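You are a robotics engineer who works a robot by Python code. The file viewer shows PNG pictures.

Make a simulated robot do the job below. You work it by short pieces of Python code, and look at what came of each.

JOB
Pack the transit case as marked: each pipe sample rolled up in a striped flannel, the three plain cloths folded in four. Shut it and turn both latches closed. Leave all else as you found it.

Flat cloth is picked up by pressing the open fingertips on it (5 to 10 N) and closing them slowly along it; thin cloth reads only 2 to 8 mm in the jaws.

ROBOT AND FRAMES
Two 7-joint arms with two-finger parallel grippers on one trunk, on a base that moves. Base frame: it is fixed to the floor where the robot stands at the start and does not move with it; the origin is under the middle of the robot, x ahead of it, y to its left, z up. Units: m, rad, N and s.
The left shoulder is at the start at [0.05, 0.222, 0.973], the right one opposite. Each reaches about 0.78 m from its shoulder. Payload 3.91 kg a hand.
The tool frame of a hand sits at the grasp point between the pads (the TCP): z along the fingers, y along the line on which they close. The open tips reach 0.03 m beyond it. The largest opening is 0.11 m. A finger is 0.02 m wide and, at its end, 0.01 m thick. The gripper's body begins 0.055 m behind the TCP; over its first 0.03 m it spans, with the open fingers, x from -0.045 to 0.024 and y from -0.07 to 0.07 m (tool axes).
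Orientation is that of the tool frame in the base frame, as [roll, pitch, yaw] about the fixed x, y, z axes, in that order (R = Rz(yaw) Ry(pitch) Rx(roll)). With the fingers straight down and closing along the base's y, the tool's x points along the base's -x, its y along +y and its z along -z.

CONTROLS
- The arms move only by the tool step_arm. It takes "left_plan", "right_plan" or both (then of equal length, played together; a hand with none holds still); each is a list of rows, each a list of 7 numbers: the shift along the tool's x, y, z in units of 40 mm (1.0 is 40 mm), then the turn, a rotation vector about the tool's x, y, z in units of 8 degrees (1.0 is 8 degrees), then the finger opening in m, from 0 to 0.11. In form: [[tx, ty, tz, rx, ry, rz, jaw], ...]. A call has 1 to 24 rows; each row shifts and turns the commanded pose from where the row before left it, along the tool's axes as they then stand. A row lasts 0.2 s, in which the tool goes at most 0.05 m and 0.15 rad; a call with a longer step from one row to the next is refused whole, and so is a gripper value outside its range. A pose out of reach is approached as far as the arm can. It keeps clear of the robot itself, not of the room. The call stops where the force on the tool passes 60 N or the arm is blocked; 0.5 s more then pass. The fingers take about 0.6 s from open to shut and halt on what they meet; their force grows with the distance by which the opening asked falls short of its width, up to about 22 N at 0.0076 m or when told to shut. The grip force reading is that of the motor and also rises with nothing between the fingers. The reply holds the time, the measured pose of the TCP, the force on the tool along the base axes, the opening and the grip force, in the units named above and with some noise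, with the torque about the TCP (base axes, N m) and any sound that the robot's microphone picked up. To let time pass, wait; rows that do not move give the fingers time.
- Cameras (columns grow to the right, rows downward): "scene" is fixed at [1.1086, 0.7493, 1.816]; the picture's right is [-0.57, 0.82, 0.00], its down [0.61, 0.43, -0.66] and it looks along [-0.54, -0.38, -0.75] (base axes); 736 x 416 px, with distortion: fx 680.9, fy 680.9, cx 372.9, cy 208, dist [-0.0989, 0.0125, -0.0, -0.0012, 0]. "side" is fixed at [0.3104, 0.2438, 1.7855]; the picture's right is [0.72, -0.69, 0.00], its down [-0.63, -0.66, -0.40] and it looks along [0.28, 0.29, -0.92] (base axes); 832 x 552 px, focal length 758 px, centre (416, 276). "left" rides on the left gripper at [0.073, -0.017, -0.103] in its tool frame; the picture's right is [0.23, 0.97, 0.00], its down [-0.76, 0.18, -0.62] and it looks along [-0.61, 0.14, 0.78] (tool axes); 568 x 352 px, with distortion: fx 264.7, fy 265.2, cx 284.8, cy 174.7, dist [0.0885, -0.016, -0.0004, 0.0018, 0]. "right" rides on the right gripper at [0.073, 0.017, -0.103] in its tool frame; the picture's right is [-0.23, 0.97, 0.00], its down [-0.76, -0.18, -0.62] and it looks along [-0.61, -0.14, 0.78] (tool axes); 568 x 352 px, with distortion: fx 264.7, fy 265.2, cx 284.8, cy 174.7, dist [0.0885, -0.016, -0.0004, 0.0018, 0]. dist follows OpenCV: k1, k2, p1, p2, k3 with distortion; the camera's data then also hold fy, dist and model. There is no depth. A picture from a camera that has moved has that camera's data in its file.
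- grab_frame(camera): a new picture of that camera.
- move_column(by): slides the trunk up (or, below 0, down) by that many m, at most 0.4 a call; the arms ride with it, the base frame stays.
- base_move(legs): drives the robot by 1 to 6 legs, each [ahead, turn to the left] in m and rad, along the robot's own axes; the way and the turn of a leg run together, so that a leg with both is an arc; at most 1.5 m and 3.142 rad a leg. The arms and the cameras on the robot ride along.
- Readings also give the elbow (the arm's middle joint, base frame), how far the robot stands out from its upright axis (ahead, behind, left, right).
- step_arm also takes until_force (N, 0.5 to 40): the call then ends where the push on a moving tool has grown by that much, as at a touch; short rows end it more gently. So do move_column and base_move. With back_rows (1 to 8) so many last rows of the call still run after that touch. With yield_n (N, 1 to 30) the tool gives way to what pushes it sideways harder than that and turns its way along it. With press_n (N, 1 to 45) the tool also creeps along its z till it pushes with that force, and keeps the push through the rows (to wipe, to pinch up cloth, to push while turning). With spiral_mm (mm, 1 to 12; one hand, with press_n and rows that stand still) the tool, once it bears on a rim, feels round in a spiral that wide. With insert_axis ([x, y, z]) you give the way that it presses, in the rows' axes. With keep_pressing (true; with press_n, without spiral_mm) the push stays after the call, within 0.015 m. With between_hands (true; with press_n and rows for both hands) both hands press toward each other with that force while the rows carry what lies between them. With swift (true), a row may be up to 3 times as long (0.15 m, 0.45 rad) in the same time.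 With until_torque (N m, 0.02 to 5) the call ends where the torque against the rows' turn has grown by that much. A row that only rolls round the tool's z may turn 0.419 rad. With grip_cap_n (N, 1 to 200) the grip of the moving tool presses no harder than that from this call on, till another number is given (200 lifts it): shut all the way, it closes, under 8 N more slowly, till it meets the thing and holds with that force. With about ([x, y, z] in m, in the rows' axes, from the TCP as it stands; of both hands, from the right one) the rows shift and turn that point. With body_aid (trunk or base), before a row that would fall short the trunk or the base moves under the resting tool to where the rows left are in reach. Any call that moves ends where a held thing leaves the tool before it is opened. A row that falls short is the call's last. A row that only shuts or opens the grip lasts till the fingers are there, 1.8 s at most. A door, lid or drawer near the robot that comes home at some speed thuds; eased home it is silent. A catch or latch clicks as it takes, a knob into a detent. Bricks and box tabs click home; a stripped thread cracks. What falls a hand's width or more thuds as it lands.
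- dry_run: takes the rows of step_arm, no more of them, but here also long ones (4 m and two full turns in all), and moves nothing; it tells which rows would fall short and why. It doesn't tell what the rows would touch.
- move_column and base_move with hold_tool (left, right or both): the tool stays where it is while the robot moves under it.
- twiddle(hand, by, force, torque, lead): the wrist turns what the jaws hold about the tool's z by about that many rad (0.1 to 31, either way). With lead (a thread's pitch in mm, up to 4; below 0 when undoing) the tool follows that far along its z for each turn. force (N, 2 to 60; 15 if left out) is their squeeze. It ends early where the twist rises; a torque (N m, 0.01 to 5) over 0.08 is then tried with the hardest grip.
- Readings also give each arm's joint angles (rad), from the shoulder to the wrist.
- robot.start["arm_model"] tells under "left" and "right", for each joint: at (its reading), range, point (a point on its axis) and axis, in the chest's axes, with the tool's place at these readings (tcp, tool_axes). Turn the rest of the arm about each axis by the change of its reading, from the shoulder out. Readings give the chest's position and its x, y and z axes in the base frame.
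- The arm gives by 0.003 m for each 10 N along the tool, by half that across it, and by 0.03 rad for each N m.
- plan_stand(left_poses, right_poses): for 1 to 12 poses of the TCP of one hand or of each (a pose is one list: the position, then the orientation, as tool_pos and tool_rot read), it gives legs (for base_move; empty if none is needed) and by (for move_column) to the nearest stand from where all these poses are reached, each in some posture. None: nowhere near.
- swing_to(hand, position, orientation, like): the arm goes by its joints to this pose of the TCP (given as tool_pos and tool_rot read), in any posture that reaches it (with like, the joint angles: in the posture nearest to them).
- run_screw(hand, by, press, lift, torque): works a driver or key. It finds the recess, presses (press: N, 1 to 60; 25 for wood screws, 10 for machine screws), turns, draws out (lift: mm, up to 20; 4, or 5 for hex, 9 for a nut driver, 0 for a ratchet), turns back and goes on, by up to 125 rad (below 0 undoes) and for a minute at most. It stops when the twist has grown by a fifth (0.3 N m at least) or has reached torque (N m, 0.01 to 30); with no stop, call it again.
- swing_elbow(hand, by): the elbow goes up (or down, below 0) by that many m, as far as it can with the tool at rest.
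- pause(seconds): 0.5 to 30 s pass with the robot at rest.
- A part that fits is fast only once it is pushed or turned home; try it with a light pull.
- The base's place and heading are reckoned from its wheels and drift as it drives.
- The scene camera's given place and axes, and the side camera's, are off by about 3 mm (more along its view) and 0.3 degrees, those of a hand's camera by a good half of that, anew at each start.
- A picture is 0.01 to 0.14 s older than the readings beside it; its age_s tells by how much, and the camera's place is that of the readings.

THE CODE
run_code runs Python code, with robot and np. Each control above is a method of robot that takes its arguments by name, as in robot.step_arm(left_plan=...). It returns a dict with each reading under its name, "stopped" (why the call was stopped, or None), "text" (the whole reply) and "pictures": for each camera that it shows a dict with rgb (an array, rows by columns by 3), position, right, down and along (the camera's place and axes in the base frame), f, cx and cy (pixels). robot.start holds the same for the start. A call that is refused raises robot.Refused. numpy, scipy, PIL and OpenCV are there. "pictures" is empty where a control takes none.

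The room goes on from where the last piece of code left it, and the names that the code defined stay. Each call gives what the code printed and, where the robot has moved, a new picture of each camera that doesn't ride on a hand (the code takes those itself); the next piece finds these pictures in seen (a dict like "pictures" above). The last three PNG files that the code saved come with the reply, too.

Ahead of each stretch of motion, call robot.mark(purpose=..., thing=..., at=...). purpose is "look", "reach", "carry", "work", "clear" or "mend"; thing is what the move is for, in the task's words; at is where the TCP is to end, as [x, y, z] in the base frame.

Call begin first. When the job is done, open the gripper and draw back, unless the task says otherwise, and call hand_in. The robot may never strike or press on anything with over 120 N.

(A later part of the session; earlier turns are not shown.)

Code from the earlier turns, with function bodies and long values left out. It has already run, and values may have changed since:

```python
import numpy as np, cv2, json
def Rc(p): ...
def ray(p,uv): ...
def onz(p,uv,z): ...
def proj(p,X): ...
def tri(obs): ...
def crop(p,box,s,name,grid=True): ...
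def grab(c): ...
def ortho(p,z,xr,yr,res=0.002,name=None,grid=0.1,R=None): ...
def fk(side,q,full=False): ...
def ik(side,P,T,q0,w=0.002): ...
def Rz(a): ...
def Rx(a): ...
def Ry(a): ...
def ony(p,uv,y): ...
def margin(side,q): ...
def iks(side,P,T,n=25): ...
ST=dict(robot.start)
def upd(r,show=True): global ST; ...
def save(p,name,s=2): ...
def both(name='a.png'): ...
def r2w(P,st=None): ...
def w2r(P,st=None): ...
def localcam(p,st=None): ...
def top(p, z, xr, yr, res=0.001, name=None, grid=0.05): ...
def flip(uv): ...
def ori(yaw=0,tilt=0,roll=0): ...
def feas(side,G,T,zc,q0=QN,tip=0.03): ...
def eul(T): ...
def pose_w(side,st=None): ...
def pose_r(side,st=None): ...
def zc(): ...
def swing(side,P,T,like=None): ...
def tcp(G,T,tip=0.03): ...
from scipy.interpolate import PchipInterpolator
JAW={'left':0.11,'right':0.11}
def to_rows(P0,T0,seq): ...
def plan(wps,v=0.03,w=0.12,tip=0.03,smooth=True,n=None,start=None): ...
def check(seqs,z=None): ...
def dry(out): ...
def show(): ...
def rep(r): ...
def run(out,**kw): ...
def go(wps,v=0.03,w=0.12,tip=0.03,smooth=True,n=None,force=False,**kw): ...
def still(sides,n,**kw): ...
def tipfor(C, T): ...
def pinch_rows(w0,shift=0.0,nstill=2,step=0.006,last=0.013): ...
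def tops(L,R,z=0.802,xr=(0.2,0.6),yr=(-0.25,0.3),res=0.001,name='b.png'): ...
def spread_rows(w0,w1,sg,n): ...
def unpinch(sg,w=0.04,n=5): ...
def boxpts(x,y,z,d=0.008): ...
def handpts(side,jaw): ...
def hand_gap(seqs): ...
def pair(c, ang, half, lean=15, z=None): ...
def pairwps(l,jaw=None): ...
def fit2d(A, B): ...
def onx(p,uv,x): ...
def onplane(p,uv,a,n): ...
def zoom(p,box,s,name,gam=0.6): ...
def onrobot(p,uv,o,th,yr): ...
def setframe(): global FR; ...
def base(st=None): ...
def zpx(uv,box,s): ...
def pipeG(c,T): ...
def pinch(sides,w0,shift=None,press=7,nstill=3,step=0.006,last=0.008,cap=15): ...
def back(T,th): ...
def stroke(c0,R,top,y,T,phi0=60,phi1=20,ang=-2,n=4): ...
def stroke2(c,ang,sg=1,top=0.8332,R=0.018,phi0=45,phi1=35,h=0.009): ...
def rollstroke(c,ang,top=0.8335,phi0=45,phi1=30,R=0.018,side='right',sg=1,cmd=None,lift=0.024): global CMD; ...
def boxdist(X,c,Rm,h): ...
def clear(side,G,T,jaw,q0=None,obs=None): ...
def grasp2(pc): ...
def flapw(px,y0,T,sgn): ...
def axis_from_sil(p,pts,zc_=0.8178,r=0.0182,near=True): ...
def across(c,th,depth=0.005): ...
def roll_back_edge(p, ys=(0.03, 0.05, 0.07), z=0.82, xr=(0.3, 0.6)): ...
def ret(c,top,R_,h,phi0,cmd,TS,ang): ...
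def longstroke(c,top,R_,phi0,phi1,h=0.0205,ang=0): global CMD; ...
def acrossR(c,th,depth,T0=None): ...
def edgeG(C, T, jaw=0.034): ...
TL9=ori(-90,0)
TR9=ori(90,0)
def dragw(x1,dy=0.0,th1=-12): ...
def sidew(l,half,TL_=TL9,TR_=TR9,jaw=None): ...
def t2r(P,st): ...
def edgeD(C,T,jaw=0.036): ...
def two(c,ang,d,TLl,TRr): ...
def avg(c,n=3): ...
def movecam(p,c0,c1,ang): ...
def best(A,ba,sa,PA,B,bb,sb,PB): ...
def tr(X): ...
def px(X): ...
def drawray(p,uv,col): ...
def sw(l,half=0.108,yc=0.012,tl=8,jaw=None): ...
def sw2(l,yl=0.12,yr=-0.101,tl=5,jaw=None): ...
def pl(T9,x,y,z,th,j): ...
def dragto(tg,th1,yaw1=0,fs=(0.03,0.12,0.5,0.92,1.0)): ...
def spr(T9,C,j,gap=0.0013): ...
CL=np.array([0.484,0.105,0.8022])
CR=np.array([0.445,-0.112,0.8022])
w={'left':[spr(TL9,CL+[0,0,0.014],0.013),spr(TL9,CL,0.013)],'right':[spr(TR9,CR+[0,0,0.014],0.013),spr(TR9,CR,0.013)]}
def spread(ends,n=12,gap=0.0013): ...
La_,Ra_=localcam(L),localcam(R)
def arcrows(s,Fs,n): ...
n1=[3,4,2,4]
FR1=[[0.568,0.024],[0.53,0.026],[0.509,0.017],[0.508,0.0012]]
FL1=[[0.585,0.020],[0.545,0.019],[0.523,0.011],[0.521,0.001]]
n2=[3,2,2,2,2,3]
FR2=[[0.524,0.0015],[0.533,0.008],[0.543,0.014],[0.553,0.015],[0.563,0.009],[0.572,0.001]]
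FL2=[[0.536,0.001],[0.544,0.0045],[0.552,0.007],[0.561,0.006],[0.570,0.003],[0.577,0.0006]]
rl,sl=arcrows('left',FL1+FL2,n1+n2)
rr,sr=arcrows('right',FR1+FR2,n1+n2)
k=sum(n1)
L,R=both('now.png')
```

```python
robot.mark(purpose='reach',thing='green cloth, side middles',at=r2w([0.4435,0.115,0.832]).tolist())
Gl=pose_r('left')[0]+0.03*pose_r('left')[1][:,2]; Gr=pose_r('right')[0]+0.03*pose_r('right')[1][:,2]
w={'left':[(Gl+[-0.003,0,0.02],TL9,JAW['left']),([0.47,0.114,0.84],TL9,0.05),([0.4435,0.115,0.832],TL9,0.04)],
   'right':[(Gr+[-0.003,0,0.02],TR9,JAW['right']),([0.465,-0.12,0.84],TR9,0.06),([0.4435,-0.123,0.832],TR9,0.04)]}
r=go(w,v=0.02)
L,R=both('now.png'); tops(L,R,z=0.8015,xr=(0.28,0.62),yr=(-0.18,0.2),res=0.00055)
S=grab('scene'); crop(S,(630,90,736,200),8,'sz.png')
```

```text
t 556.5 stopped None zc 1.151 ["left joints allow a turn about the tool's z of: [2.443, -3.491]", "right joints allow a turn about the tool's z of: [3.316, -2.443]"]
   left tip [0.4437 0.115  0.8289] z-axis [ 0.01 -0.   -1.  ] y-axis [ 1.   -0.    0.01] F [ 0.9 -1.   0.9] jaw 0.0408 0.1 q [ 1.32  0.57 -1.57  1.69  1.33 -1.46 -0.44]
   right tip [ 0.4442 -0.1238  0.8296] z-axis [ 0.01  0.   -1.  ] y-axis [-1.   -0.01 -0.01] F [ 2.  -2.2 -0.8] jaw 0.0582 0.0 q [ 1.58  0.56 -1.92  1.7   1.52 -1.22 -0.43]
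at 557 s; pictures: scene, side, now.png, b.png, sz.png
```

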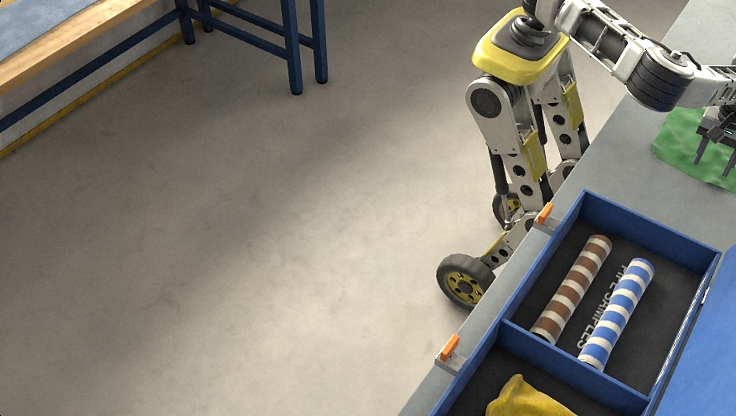

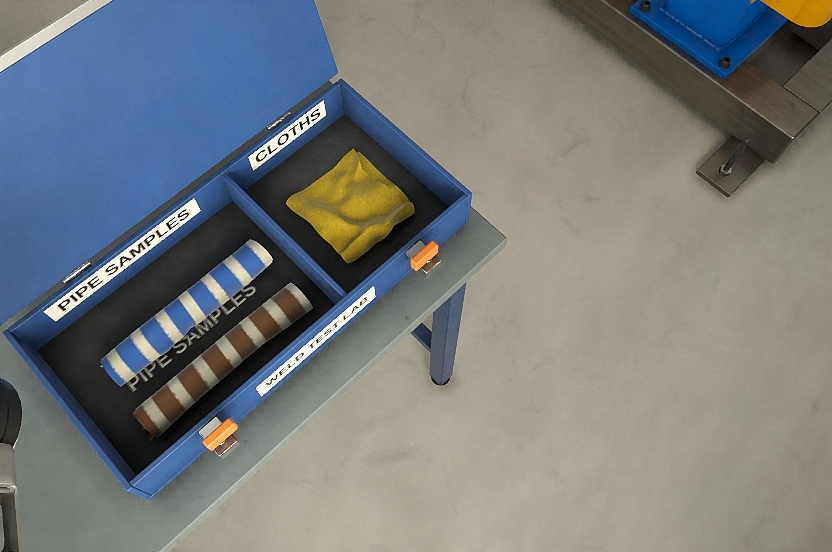

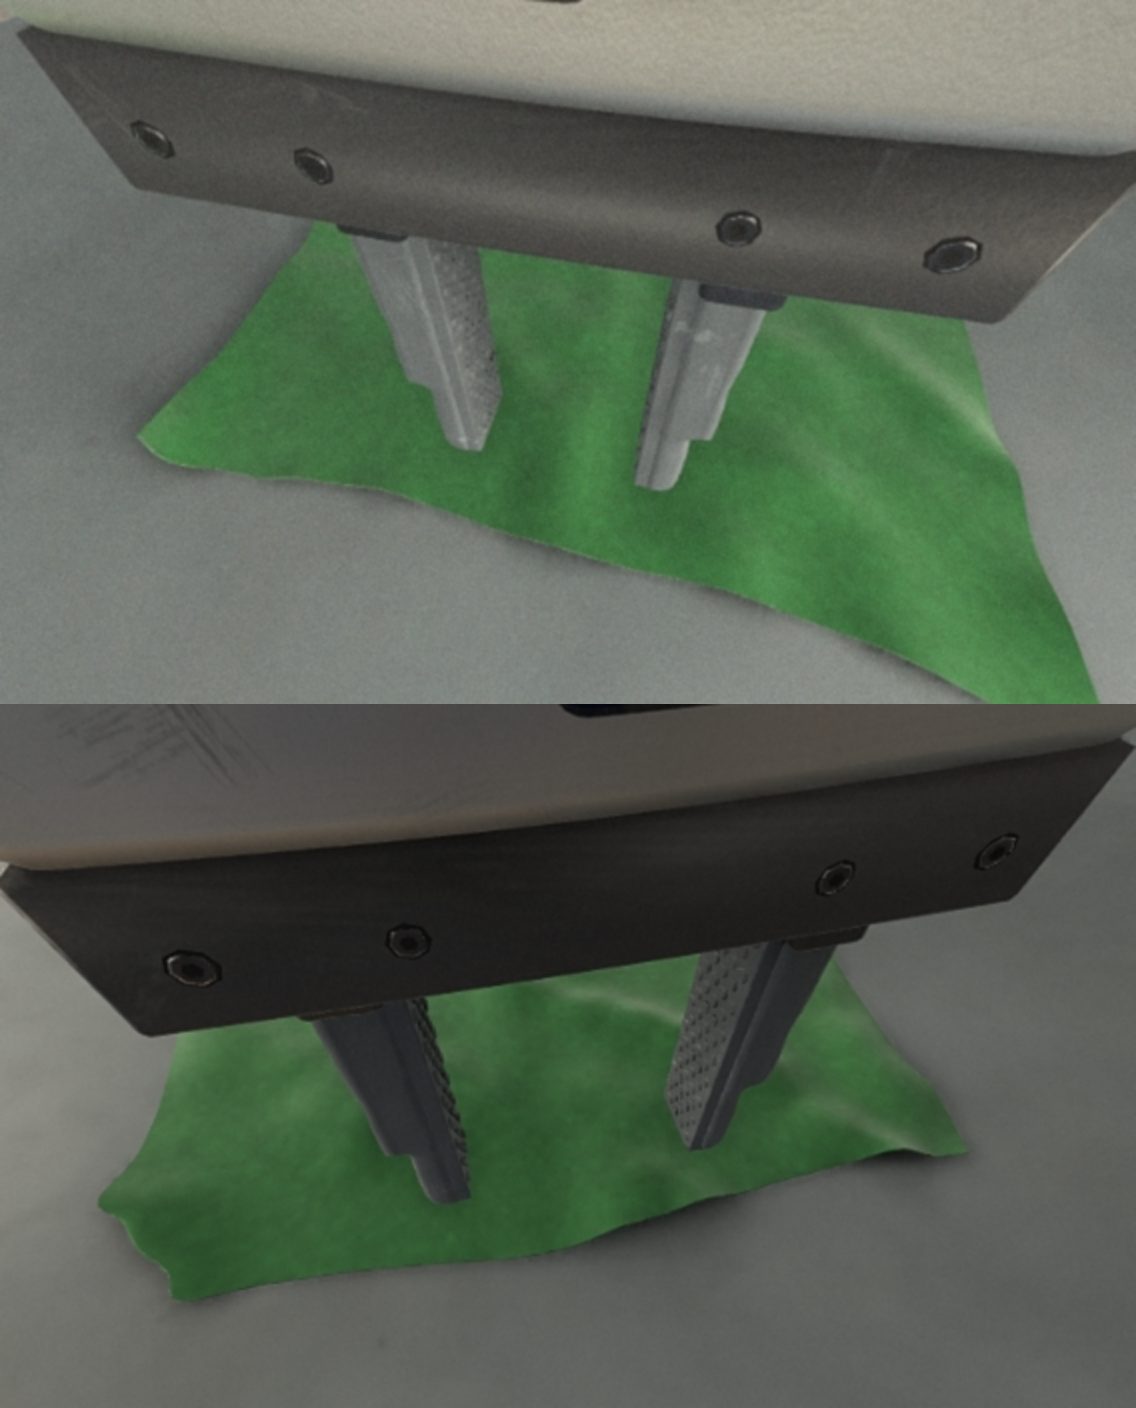

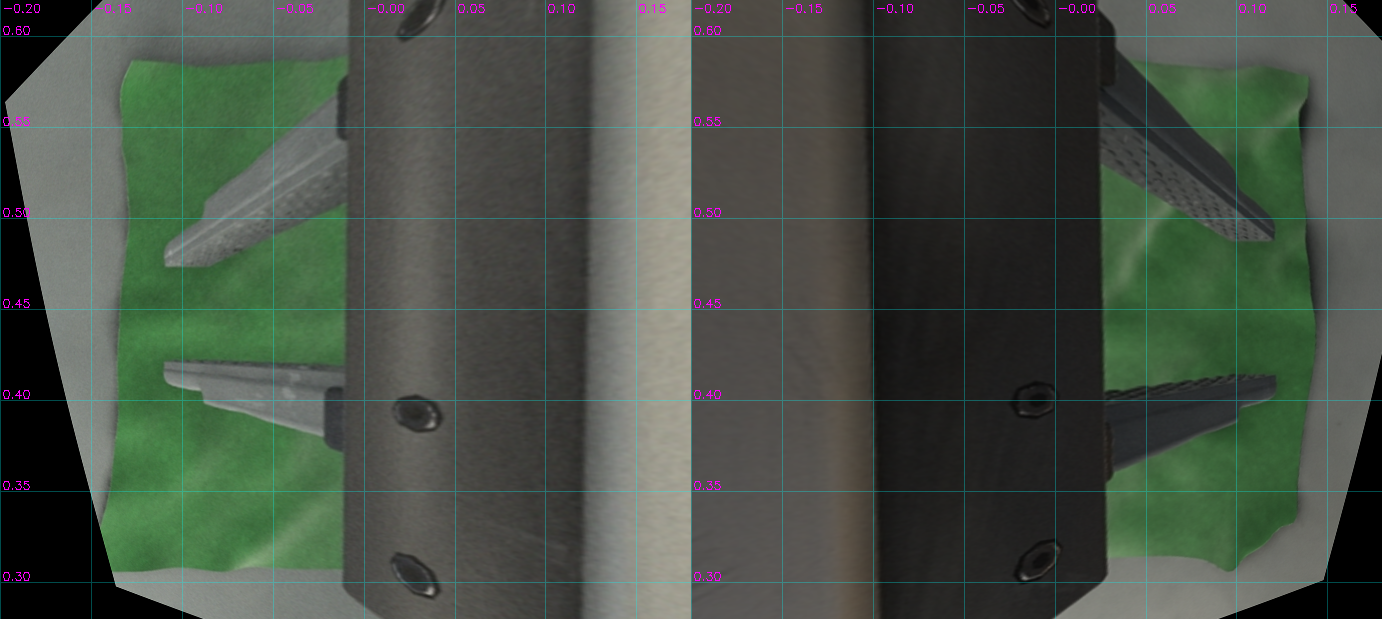

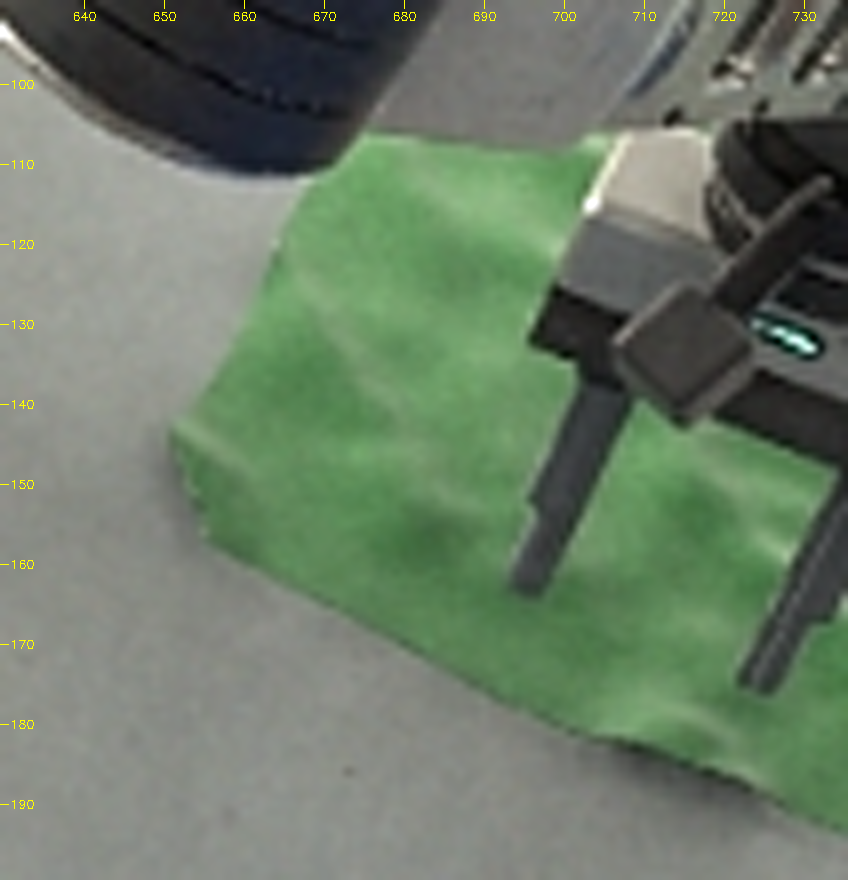

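```python
w={'left':[([0.445,0.117,0.815],TL9,0.040),([0.445,0.117,0.8052],TL9,0.040)],'right':[([0.444,-0.125,0.815],TR9,0.036),([0.444,-0.125,0.8052],TR9,0.040)]}
r=go(w,v=0.02)
if abs(ST['right_opening']-0.04)<0.005 and abs(ST['left_opening']-0.04)<0.005:
    r=pinch(['left','right'],0.040,press=7)
    if min(ST['left_opening'],ST['right_opening'])>0.001:
        robot.mark(purpose='work',thing='green cloth, first fold',at=r2w([0.485,0.117,0.98]).tolist())
        r=go(sidew([(0.45,-0.004,0.84,0),(0.485,-0.002,0.95,0)],half=0.1215),v=0.025)
L,R=both('now.png')
```

```text
t 557.6 stopped None zc 1.151 ["left joints allow a turn about the tool's z of: [2.443, -3.84]", "right joints allow a turn about the tool's z of: [3.491, -2.443]"]
   left tip [0.4449 0.1175 0.8053] z-axis [-0.01  0.   -1.  ] y-axis [ 1.   -0.   -0.01] F [-1.3 -1.5  2.3] jaw 0.0408 0.0 q [ 1.28  0.56 -1.59  1.64  1.31 -1.42 -0.47]
   right tip [ 0.4435 -0.125   0.8047] z-axis [ 0. -0. -1.] y-axis [-1.  0. -0.] F [ 0.8 -1.6 -1.9] jaw 0.0403 0.1 q [ 1.53  0.54 -1.94  1.66  1.49 -1.19 -0.42]
t 561.0 stopped None zc 1.151 ["left joints allow a turn about the tool's z of: [2.443, -3.84]", "right joints allow a turn about the tool's z of: [3.491, -2.443]"]
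   left tip [0.445  0.117  0.8009] z-axis [ 0. -0. -1.] y-axis [ 1. -0.  0.] F [-0.6 -0.8  7.7] jaw 0.007 1.1 q [ 1.26  0.56 -1.59  1.64  1.3  -1.41 -0.47]
   right tip [ 0.4435 -0.1242  0.8012] z-axis [ 0.01 -0.   -1.  ] y-axis [-1.    0.   -0.01] F [ 0.9 -0.9  6.3] jaw 0.0072 1.6 q [ 1.52  0.54 -1.94  1.66  1.48 -1.18 -0.42]
t 562.2 stopped None zc 1.151 ["left joints allow a turn about the tool's z of: [2.443, -3.84]", "right joints allow a turn about the tool's z of: [3.491, -2.443]"]
   left tip [0.4448 0.1173 0.8009] z-axis [-0. -0. -1.] y-axis [ 1.   -0.01 -0.  ] F [-0.1 -1.3  5.3] jaw 0.0022 13.3 q [ 1.26  0.56 -1.59  1.64  1.3  -1.41 -0.47]
   right tip [ 0.444  -0.1244  0.8012] z-axis [ 0. -0. -1.] y-axis [-1.  0. -0.] F [2.4 0.2 4.3] jaw 0.0022 13.0 q [ 1.52  0.54 -1.93  1.65  1.49 -1.19 -0.43]
t 564.1 stopped None zc 1.152 ["left joints allow a turn about the tool's z of: [2.443, -3.491]", "right joints allow a turn about the tool's z of: [3.84, -2.443]"]
   left tip [0.4846 0.1195 0.9478] z-axis [ 0.  0. -1.] y-axis [1. 0. 0.] F [-1.6 -2.9 -1.9] jaw 0.0021 13.3 q [ 1.5   0.52 -1.42  1.55  1.5  -1.69 -0.55]
   right tip [ 0.4851 -0.1237  0.9479] z-axis [-0.  0. -1.] y-axis [-1.  0.  0.] F [-0.  -2.4 -2.8] jaw 0.0022 13.3 q [ 1.74  0.52 -1.76  1.55  1.73 -1.47 -0.57]
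at 564 s; pictures: scene, side, now.png
```

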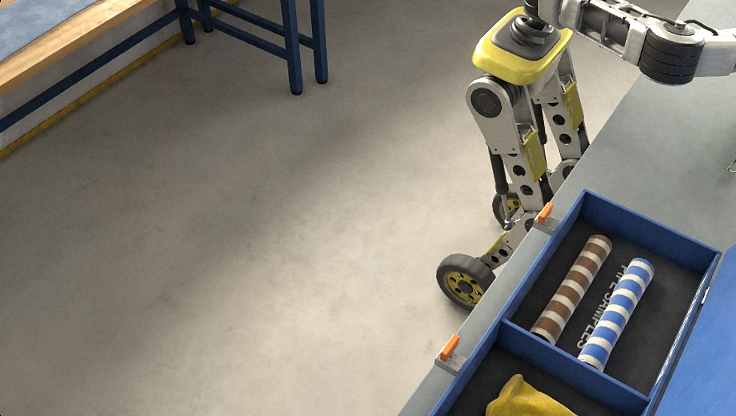

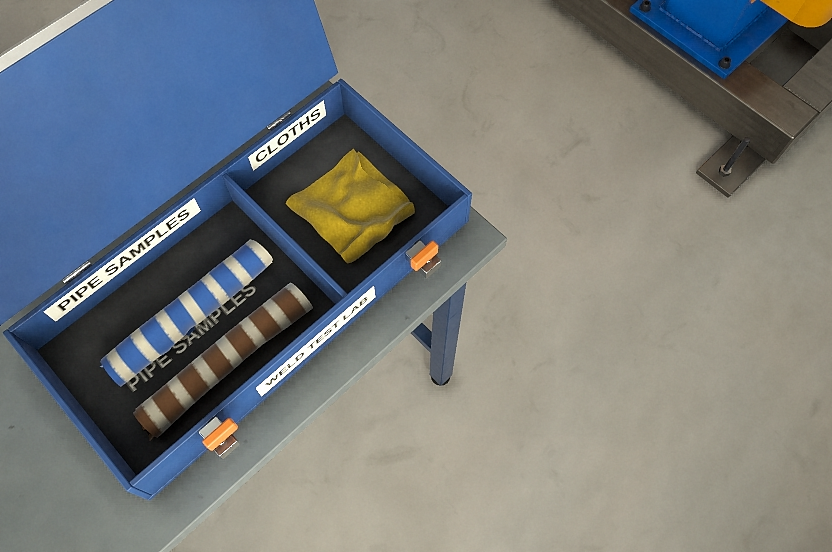

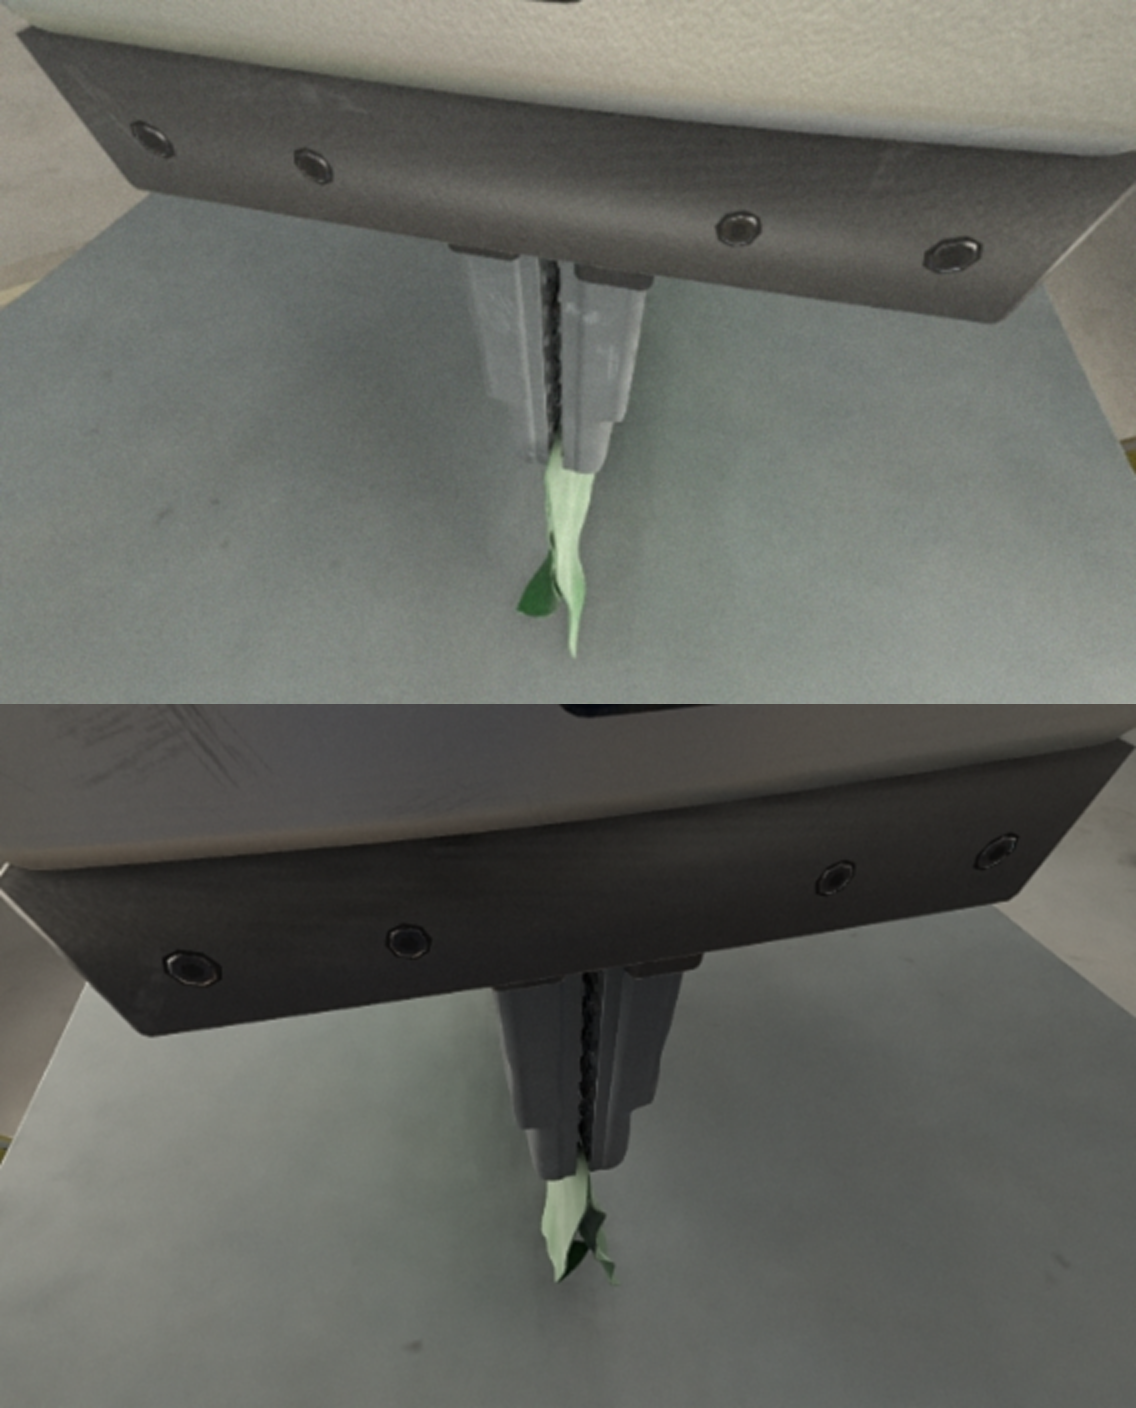

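```python
w=sidew([(0.512,-0.002,0.940,-3),(0.488,-0.002,0.914,-7),(0.435,-0.002,0.868,-15),(0.39,-0.002,0.828,-23),(0.368,-0.002,0.810,-27)],half=0.1215)
o,s=plan(w,v=0.02,w=0.1); print(check(s)); d=dry(o); print(d)
if 'every row' in d:
    for k in o: o[k]+=[[0,0,0,0,0,0,0.0]]
    r=run(o)
    L,R=both('now.png'); tops(L,R,z=0.803,xr=(0.3,0.56),yr=(-0.18,0.2),res=0.00055)
```

```text
{'left': (np.float64(0.0), np.float64(0.24), array([ 1.13,  0.73, -1.73,  2.28,  0.55, -1.49,  0.09])), 'right': (np.float64(0.0), np.float64(0.23), array([ 1.44,  0.66, -2.06,  2.28,  0.63, -1.34,  0.3 ]))}
every row is in reach
t 568.9 stopped None zc 1.15 ["left joints allow a turn about the tool's z of: [3.84, -4.189]", "right joints allow a turn about the tool's z of: [4.189, -3.665]"]
   left tip [0.3675 0.1189 0.8102] z-axis [ 0.45  0.   -0.89] y-axis [0.89 0.   0.45] F [-1.5  0.1  1.3] jaw 0.0021 13.2 q [ 1.18  0.71 -1.77  2.28  0.57 -1.48  0.12]
   right tip [ 0.3673 -0.1242  0.8091] z-axis [ 0.45  0.   -0.89] y-axis [-0.89 -0.   -0.45] F [ 2.5 -2.   0.7] jaw 0.0022 13.0 q [ 1.48  0.65 -2.1   2.29  0.63 -1.31  0.32]
at 569 s; pictures: scene, side, now.png, b.png
```

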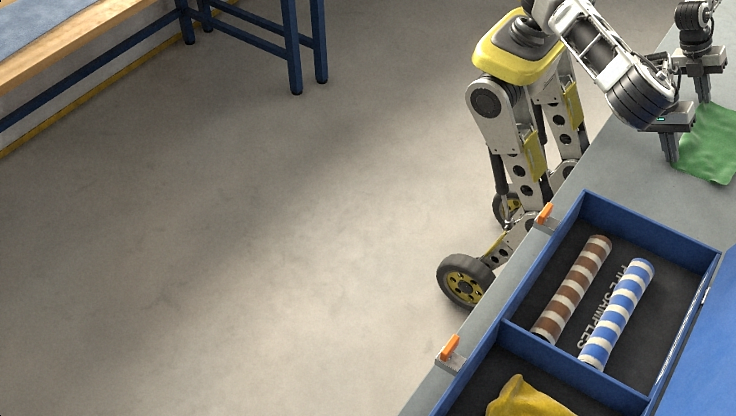

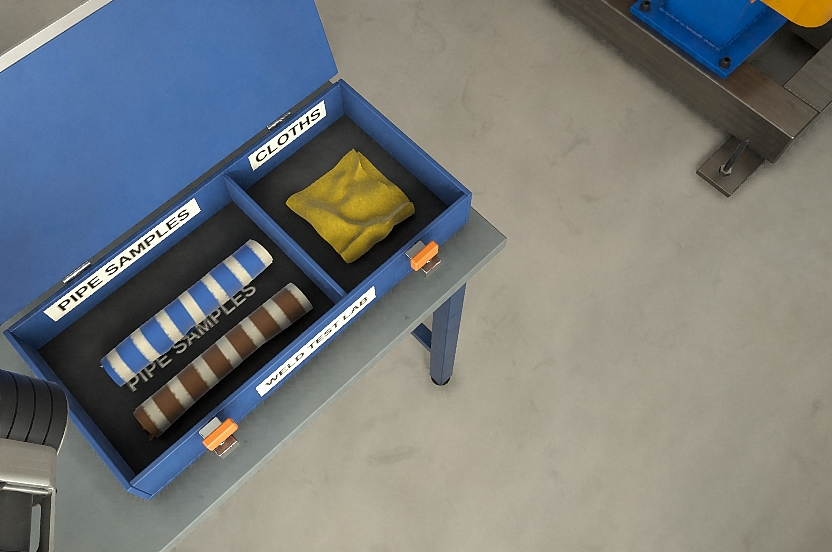

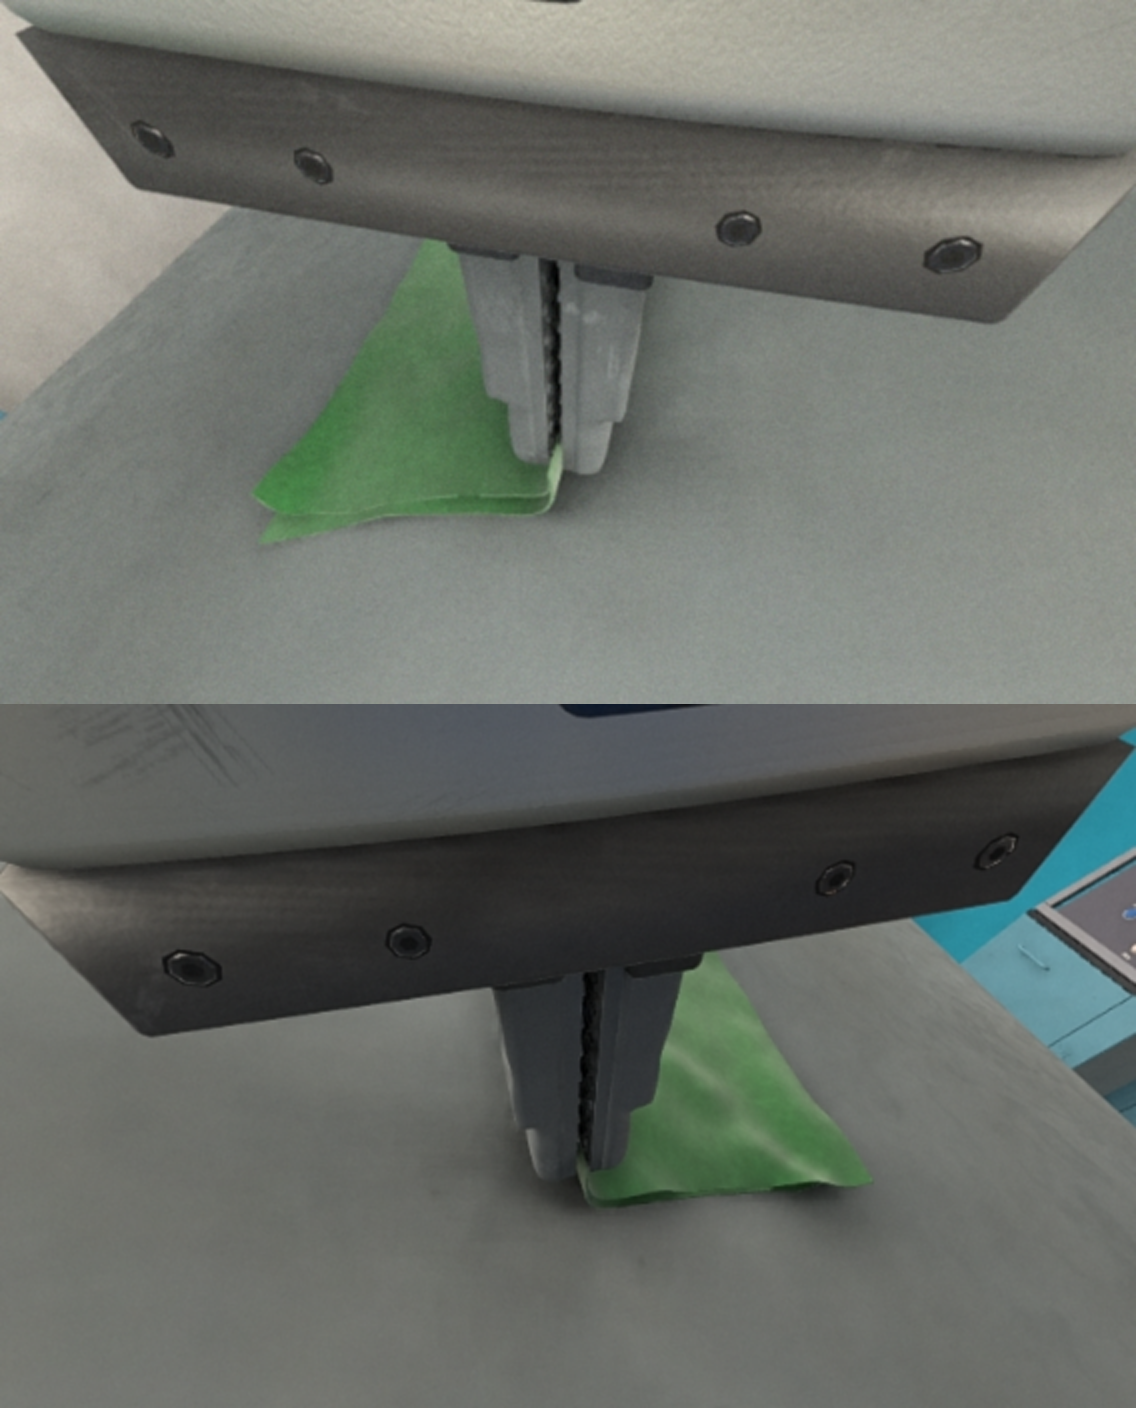

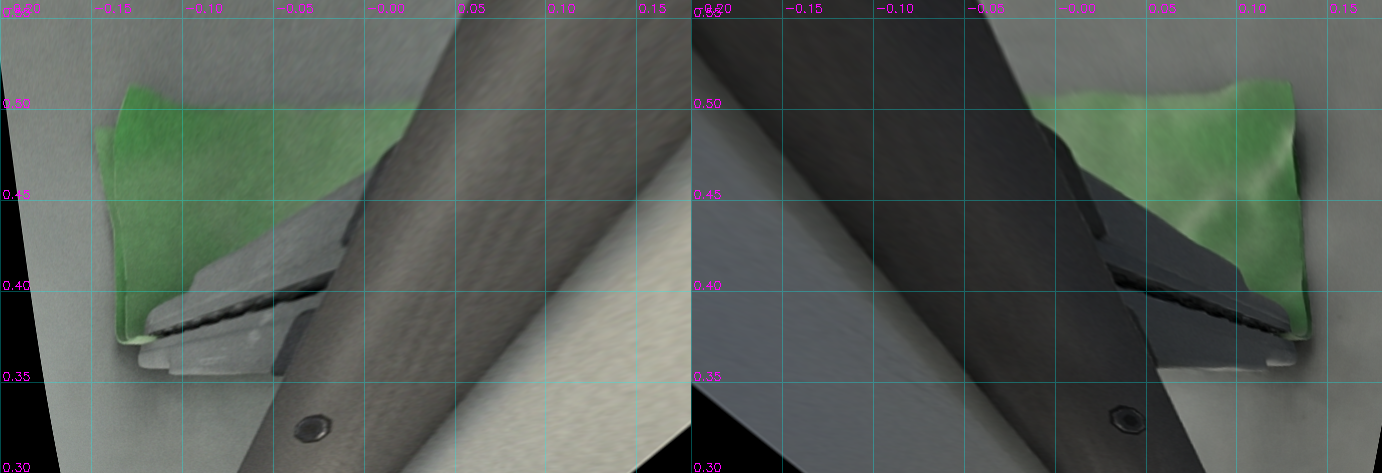

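```python
robot.mark(purpose='clear',thing='green cloth',at=r2w([0.34,0.12,0.86]).tolist())
o,s=plan(sidew([(0.368,-0.002,0.8115,-24)],half=0.1215,jaw=0.02),n=2); 
for k in o: o[k]=[r_[:6]+[0.02] for r_ in o[k]]
r=run(o)
w=sidew([(0.364,-0.002,0.808,-8),(0.340,-0.002,0.8065,-3),(0.333,-0.002,0.835,0)],half=0.1215,jaw=0.02)
r=go(w,v=0.02,w=0.13)
robot.mark(purpose='reach',thing='green cloth, middle line',at=r2w([0.385,0.0,0.88]).tolist())
w=pairwps([((0.38,-0.002,0.865),115,0.105,6),((0.415,-0.002,0.865),150,0.072,12),((0.43,-0.002,0.85),180,0.05,16)],jaw=0.05)
o,s=plan(w,v=0.03,w=0.14); print(check(s),hand_gap(s)); d=dry(o); print(d)
if 'every row' in d:
    r=run(o)
    L,R=both('now.png'); tops(L,R,z=0.803,xr=(0.32,0.54),yr=(-0.17,0.17),res=0.0005)
```

```text
t 569.9 stopped None zc 1.15 ["left joints allow a turn about the tool's z of: [3.665, -4.189]", "right joints allow a turn about the tool's z of: [4.189, -3.665]"]
   left tip [0.3686 0.1198 0.811 ] z-axis [ 0.41 -0.   -0.91] y-axis [0.91 0.   0.41] F [-1.7 -0.7  0.3] jaw 0.0202 0.0 q [ 1.19  0.72 -1.75  2.26  0.65 -1.45  0.08]
   right tip [ 0.3687 -0.1238  0.8124] z-axis [ 0.41 -0.   -0.91] y-axis [-0.91 -0.01 -0.41] F [ 0.4 -2.6 -0.1] jaw 0.0202 0.1 q [ 1.51  0.65 -2.08  2.26  0.73 -1.29  0.27]
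t 571.4 stopped None zc 1.15 ["left joints allow a turn about the tool's z of: [2.967, -3.316]", "right joints allow a turn about the tool's z of: [3.142, -2.967]"]
   left tip [0.3318 0.1202 0.8358] z-axis [-0.  0. -1.] y-axis [ 1. -0. -0.] F [ 0.7 -0.5 -1.5] jaw 0.0202 0.0 q [ 1.28  0.72 -1.6   2.15  1.27 -1.51 -0.13]
   right tip [ 0.3325 -0.1229  0.8351] z-axis [-0.  0. -1.] y-axis [-1.    0.01  0.  ] F [ 0.9 -0.6 -0.4] jaw 0.0202 0.1 q [ 1.61  0.67 -1.97  2.15  1.39 -1.24 -0.06]
{'left': (np.float64(0.0), np.float64(0.3), array([ 1.15,  0.28, -1.47,  1.95,  0.91, -1.71,  1.59])), 'right': (np.float64(0.0), np.float64(0.42), array([ 1.47,  0.02, -1.74,  0.9 ,  1.82, -1.55, -2.28]))} [0.116 0.114 0.112 0.107 0.098 0.088 0.079 0.071 0.062 0.055 0.049 0.044]
every row is in reach
t 574.3 stopped None zc 1.151 ["left joints allow a turn about the tool's z of: [4.887, -1.745]", "right joints allow a turn about the tool's z of: [5.411, -0.698]"]
   left tip [ 0.3807 -0.0022  0.8496] z-axis [ 0.28  0.   -0.96] y-axis [-0.  1.  0.] F [-2.7  0.8  0.7] jaw 0.0502 0.1 q [ 1.17  0.28 -1.49  1.95  0.92 -1.69  1.6 ]
   right tip [ 0.4798 -0.0024  0.8497] z-axis [-0.28  0.   -0.96] y-axis [ 0.01 -1.   -0.  ] F [ 2.6 -1.8 -0.1] jaw 0.0498 0.2 q [ 1.48  0.02 -1.76  0.9   1.83 -1.54 -2.29]
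at 574 s; pictures: scene, side, now.png, b.png
```

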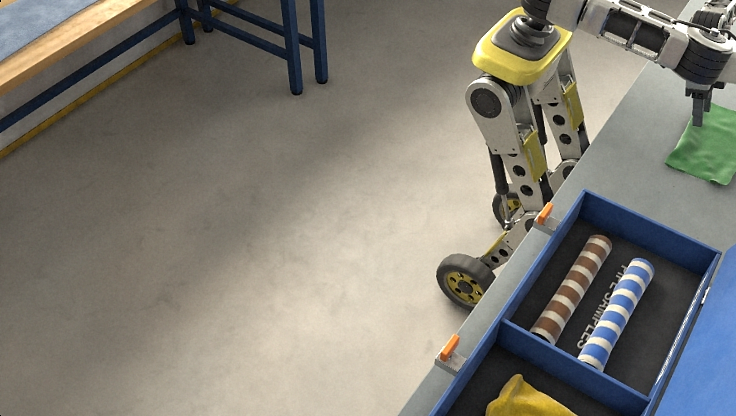

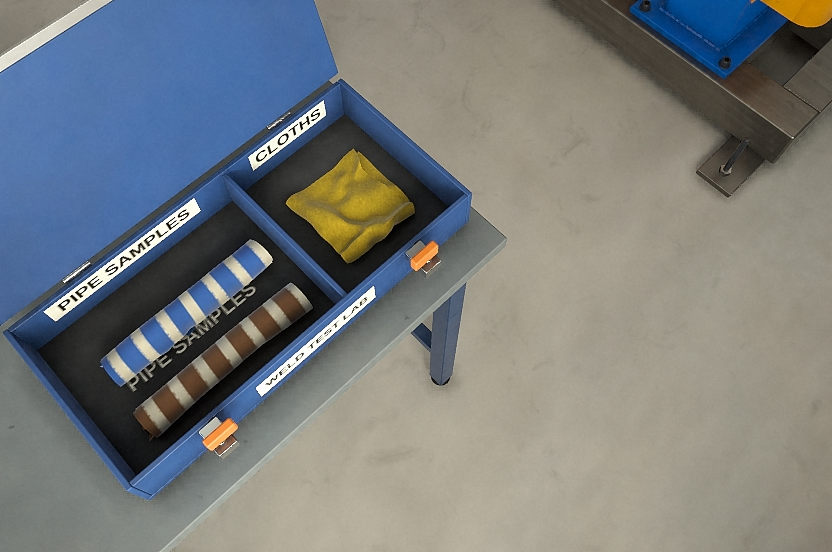

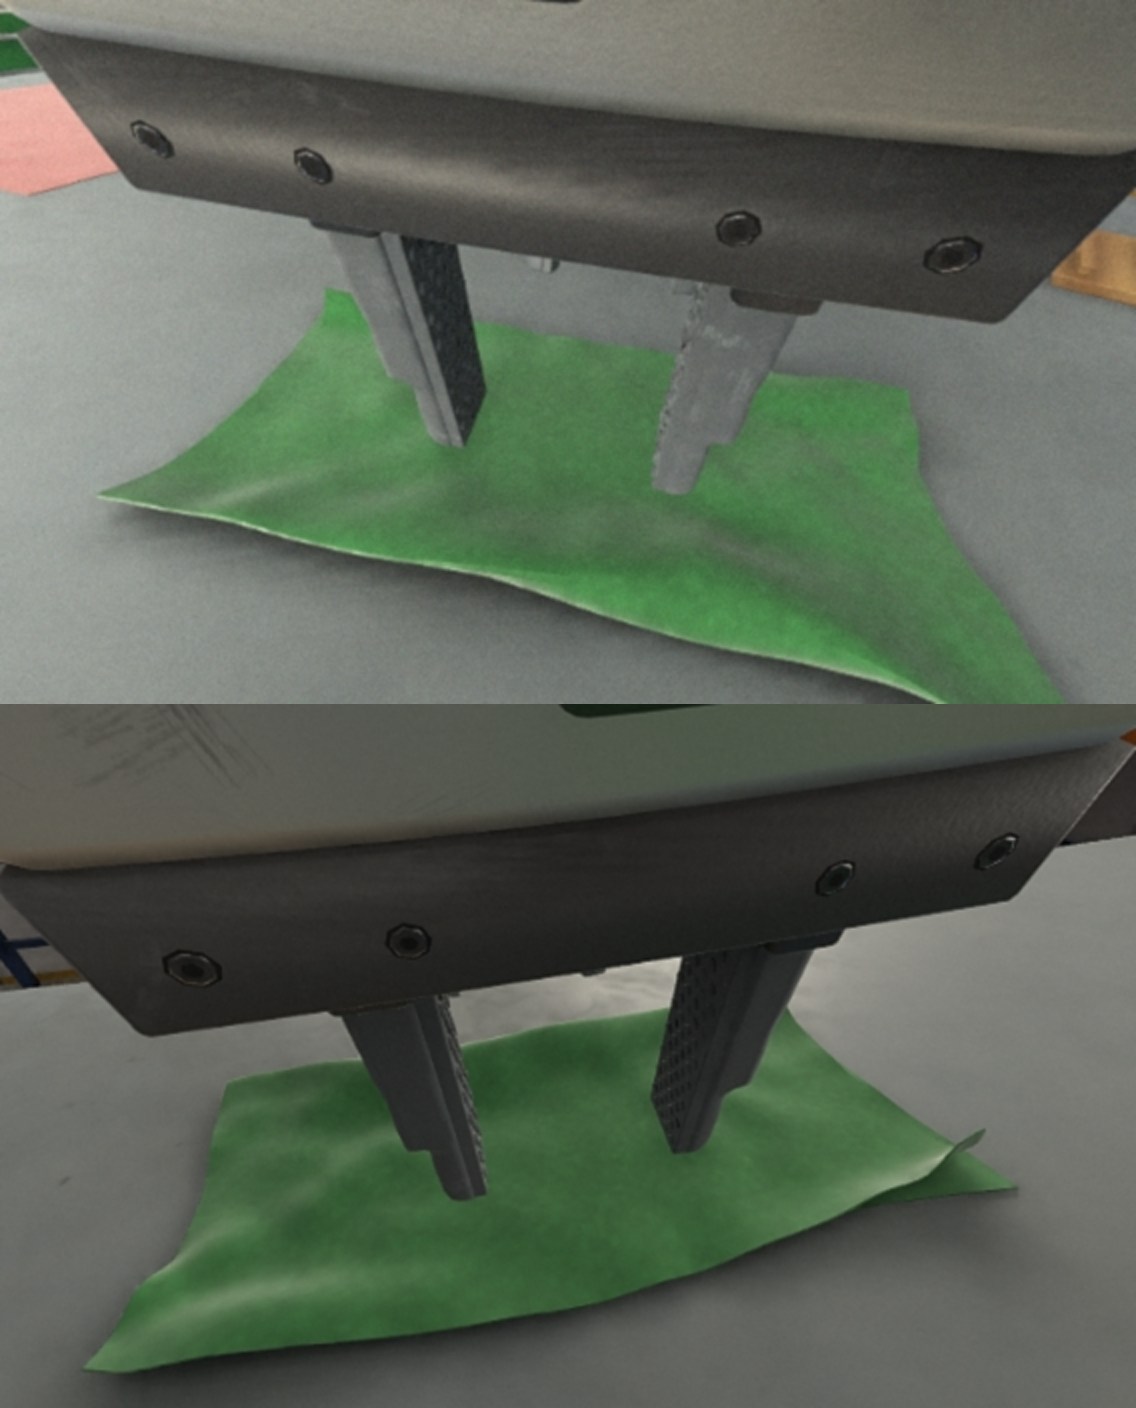

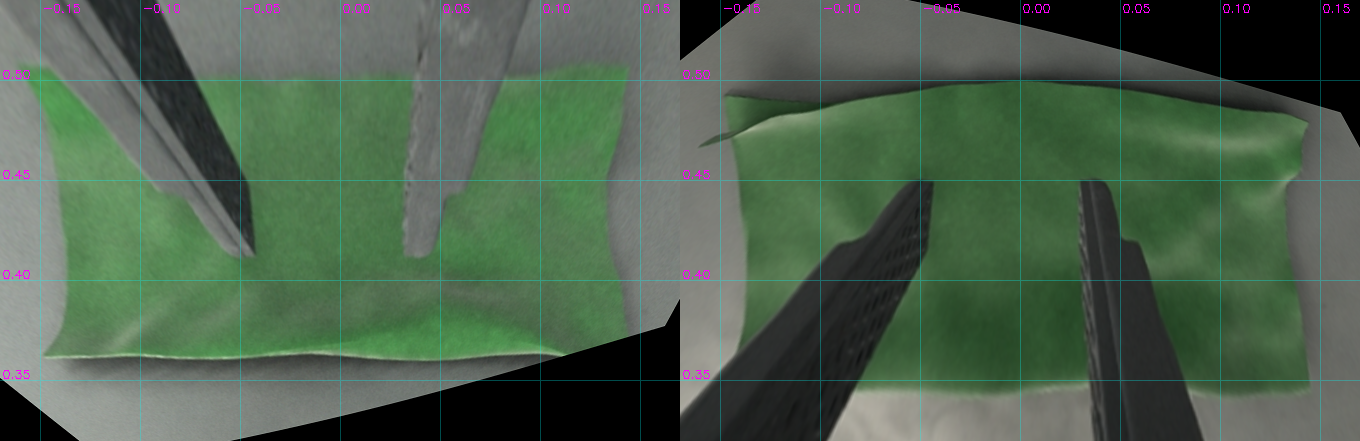

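```python
TN2=ori(0,16);TF2=ori(180,16)
gl=tipfor([0.370,0.0,0.8035],TN2); gr=tipfor([0.475,0.0,0.8035],TF2); print(gl,gr)
w={'left':[(gl+[0,0,0.012],TN2,0.05),(gl,TN2,0.05)],'right':[(gr+[0,0,0.012],TF2,0.05),(gr,TF2,0.05)]}
o,s=plan(w,v=0.02); print(hand_gap(s)); d=dry(o); print(d)
if 'every row' in d:
    r=run(o)
    r=pinch(['left','right'],0.05,press=9)
    L,R=both('now.png'); tops(L,R,z=0.803,xr=(0.32,0.54),yr=(-0.17,0.17),res=0.0005)
```

```text
[0.3796 0.     0.8063] [0.4654 0.     0.8063]
[0.034 0.03  0.03 ]
every row is in reach
t 575.4 stopped None zc 1.151 ["left joints allow a turn about the tool's z of: [5.061, -2.269]", "right joints allow a turn about the tool's z of: [5.411, -0.698]"]
   left tip [ 0.3797 -0.0003  0.8066] z-axis [ 0.28  0.   -0.96] y-axis [0. 1. 0.] F [-0.7 -0.6  1.5] jaw 0.0502 0.0 q [ 1.09  0.29 -1.55  1.9   0.82 -1.61  1.59]
   right tip [ 0.4657 -0.0001  0.8063] z-axis [-0.27 -0.   -0.96] y-axis [-0.01 -1.    0.01] F [ 1.3 -2.  -0.4] jaw 0.0498 0.1 q [ 1.4   0.02 -1.78  0.93  1.78 -1.47 -2.25]
t 579.3 stopped None zc 1.151 ["left joints allow a turn about the tool's z of: [5.061, -2.269]", "right joints allow a turn about the tool's z of: [5.411, -0.698]"]
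   left tip [ 0.3817 -0.0012  0.8036] z-axis [ 0.28 -0.   -0.96] y-axis [ 0.  1. -0.] F [-2.3 -0.6 10.5] jaw 0.0082 2.8 q [ 1.09  0.29 -1.56  1.89  0.81 -1.6   1.58]
   right tip [0.4644 0.0007 0.8043] z-axis [-0.27 -0.01 -0.96] y-axis [-0.   -1.    0.01] F [ 1.2 -2.3  8.4] jaw 0.0096 4.4 q [ 1.39  0.02 -1.78  0.92  1.76 -1.47 -2.25]
t 580.3 stopped None zc 1.151 ["left joints allow a turn about the tool's z of: [5.061, -2.269]", "right joints allow a turn about the tool's z of: [5.411, -0.698]"]
   left tip [ 0.3816 -0.001   0.8037] z-axis [ 0.28 -0.01 -0.96] y-axis [ 0.    1.   -0.01] F [ 1.  -1.3  6.5] jaw 0.0029 13.8 q [ 1.09  0.29 -1.56  1.89  0.8  -1.6   1.58]
   right tip [0.464  0.0005 0.8044] z-axis [-0.27 -0.01 -0.96] y-axis [-0.   -1.    0.01] F [-1.5 -2.2  6.1] jaw 0.0022 14.2 q [ 1.39  0.02 -1.77  0.92  1.77 -1.48 -2.26]
at 580 s; pictures: scene, side, now.png, b.png
```

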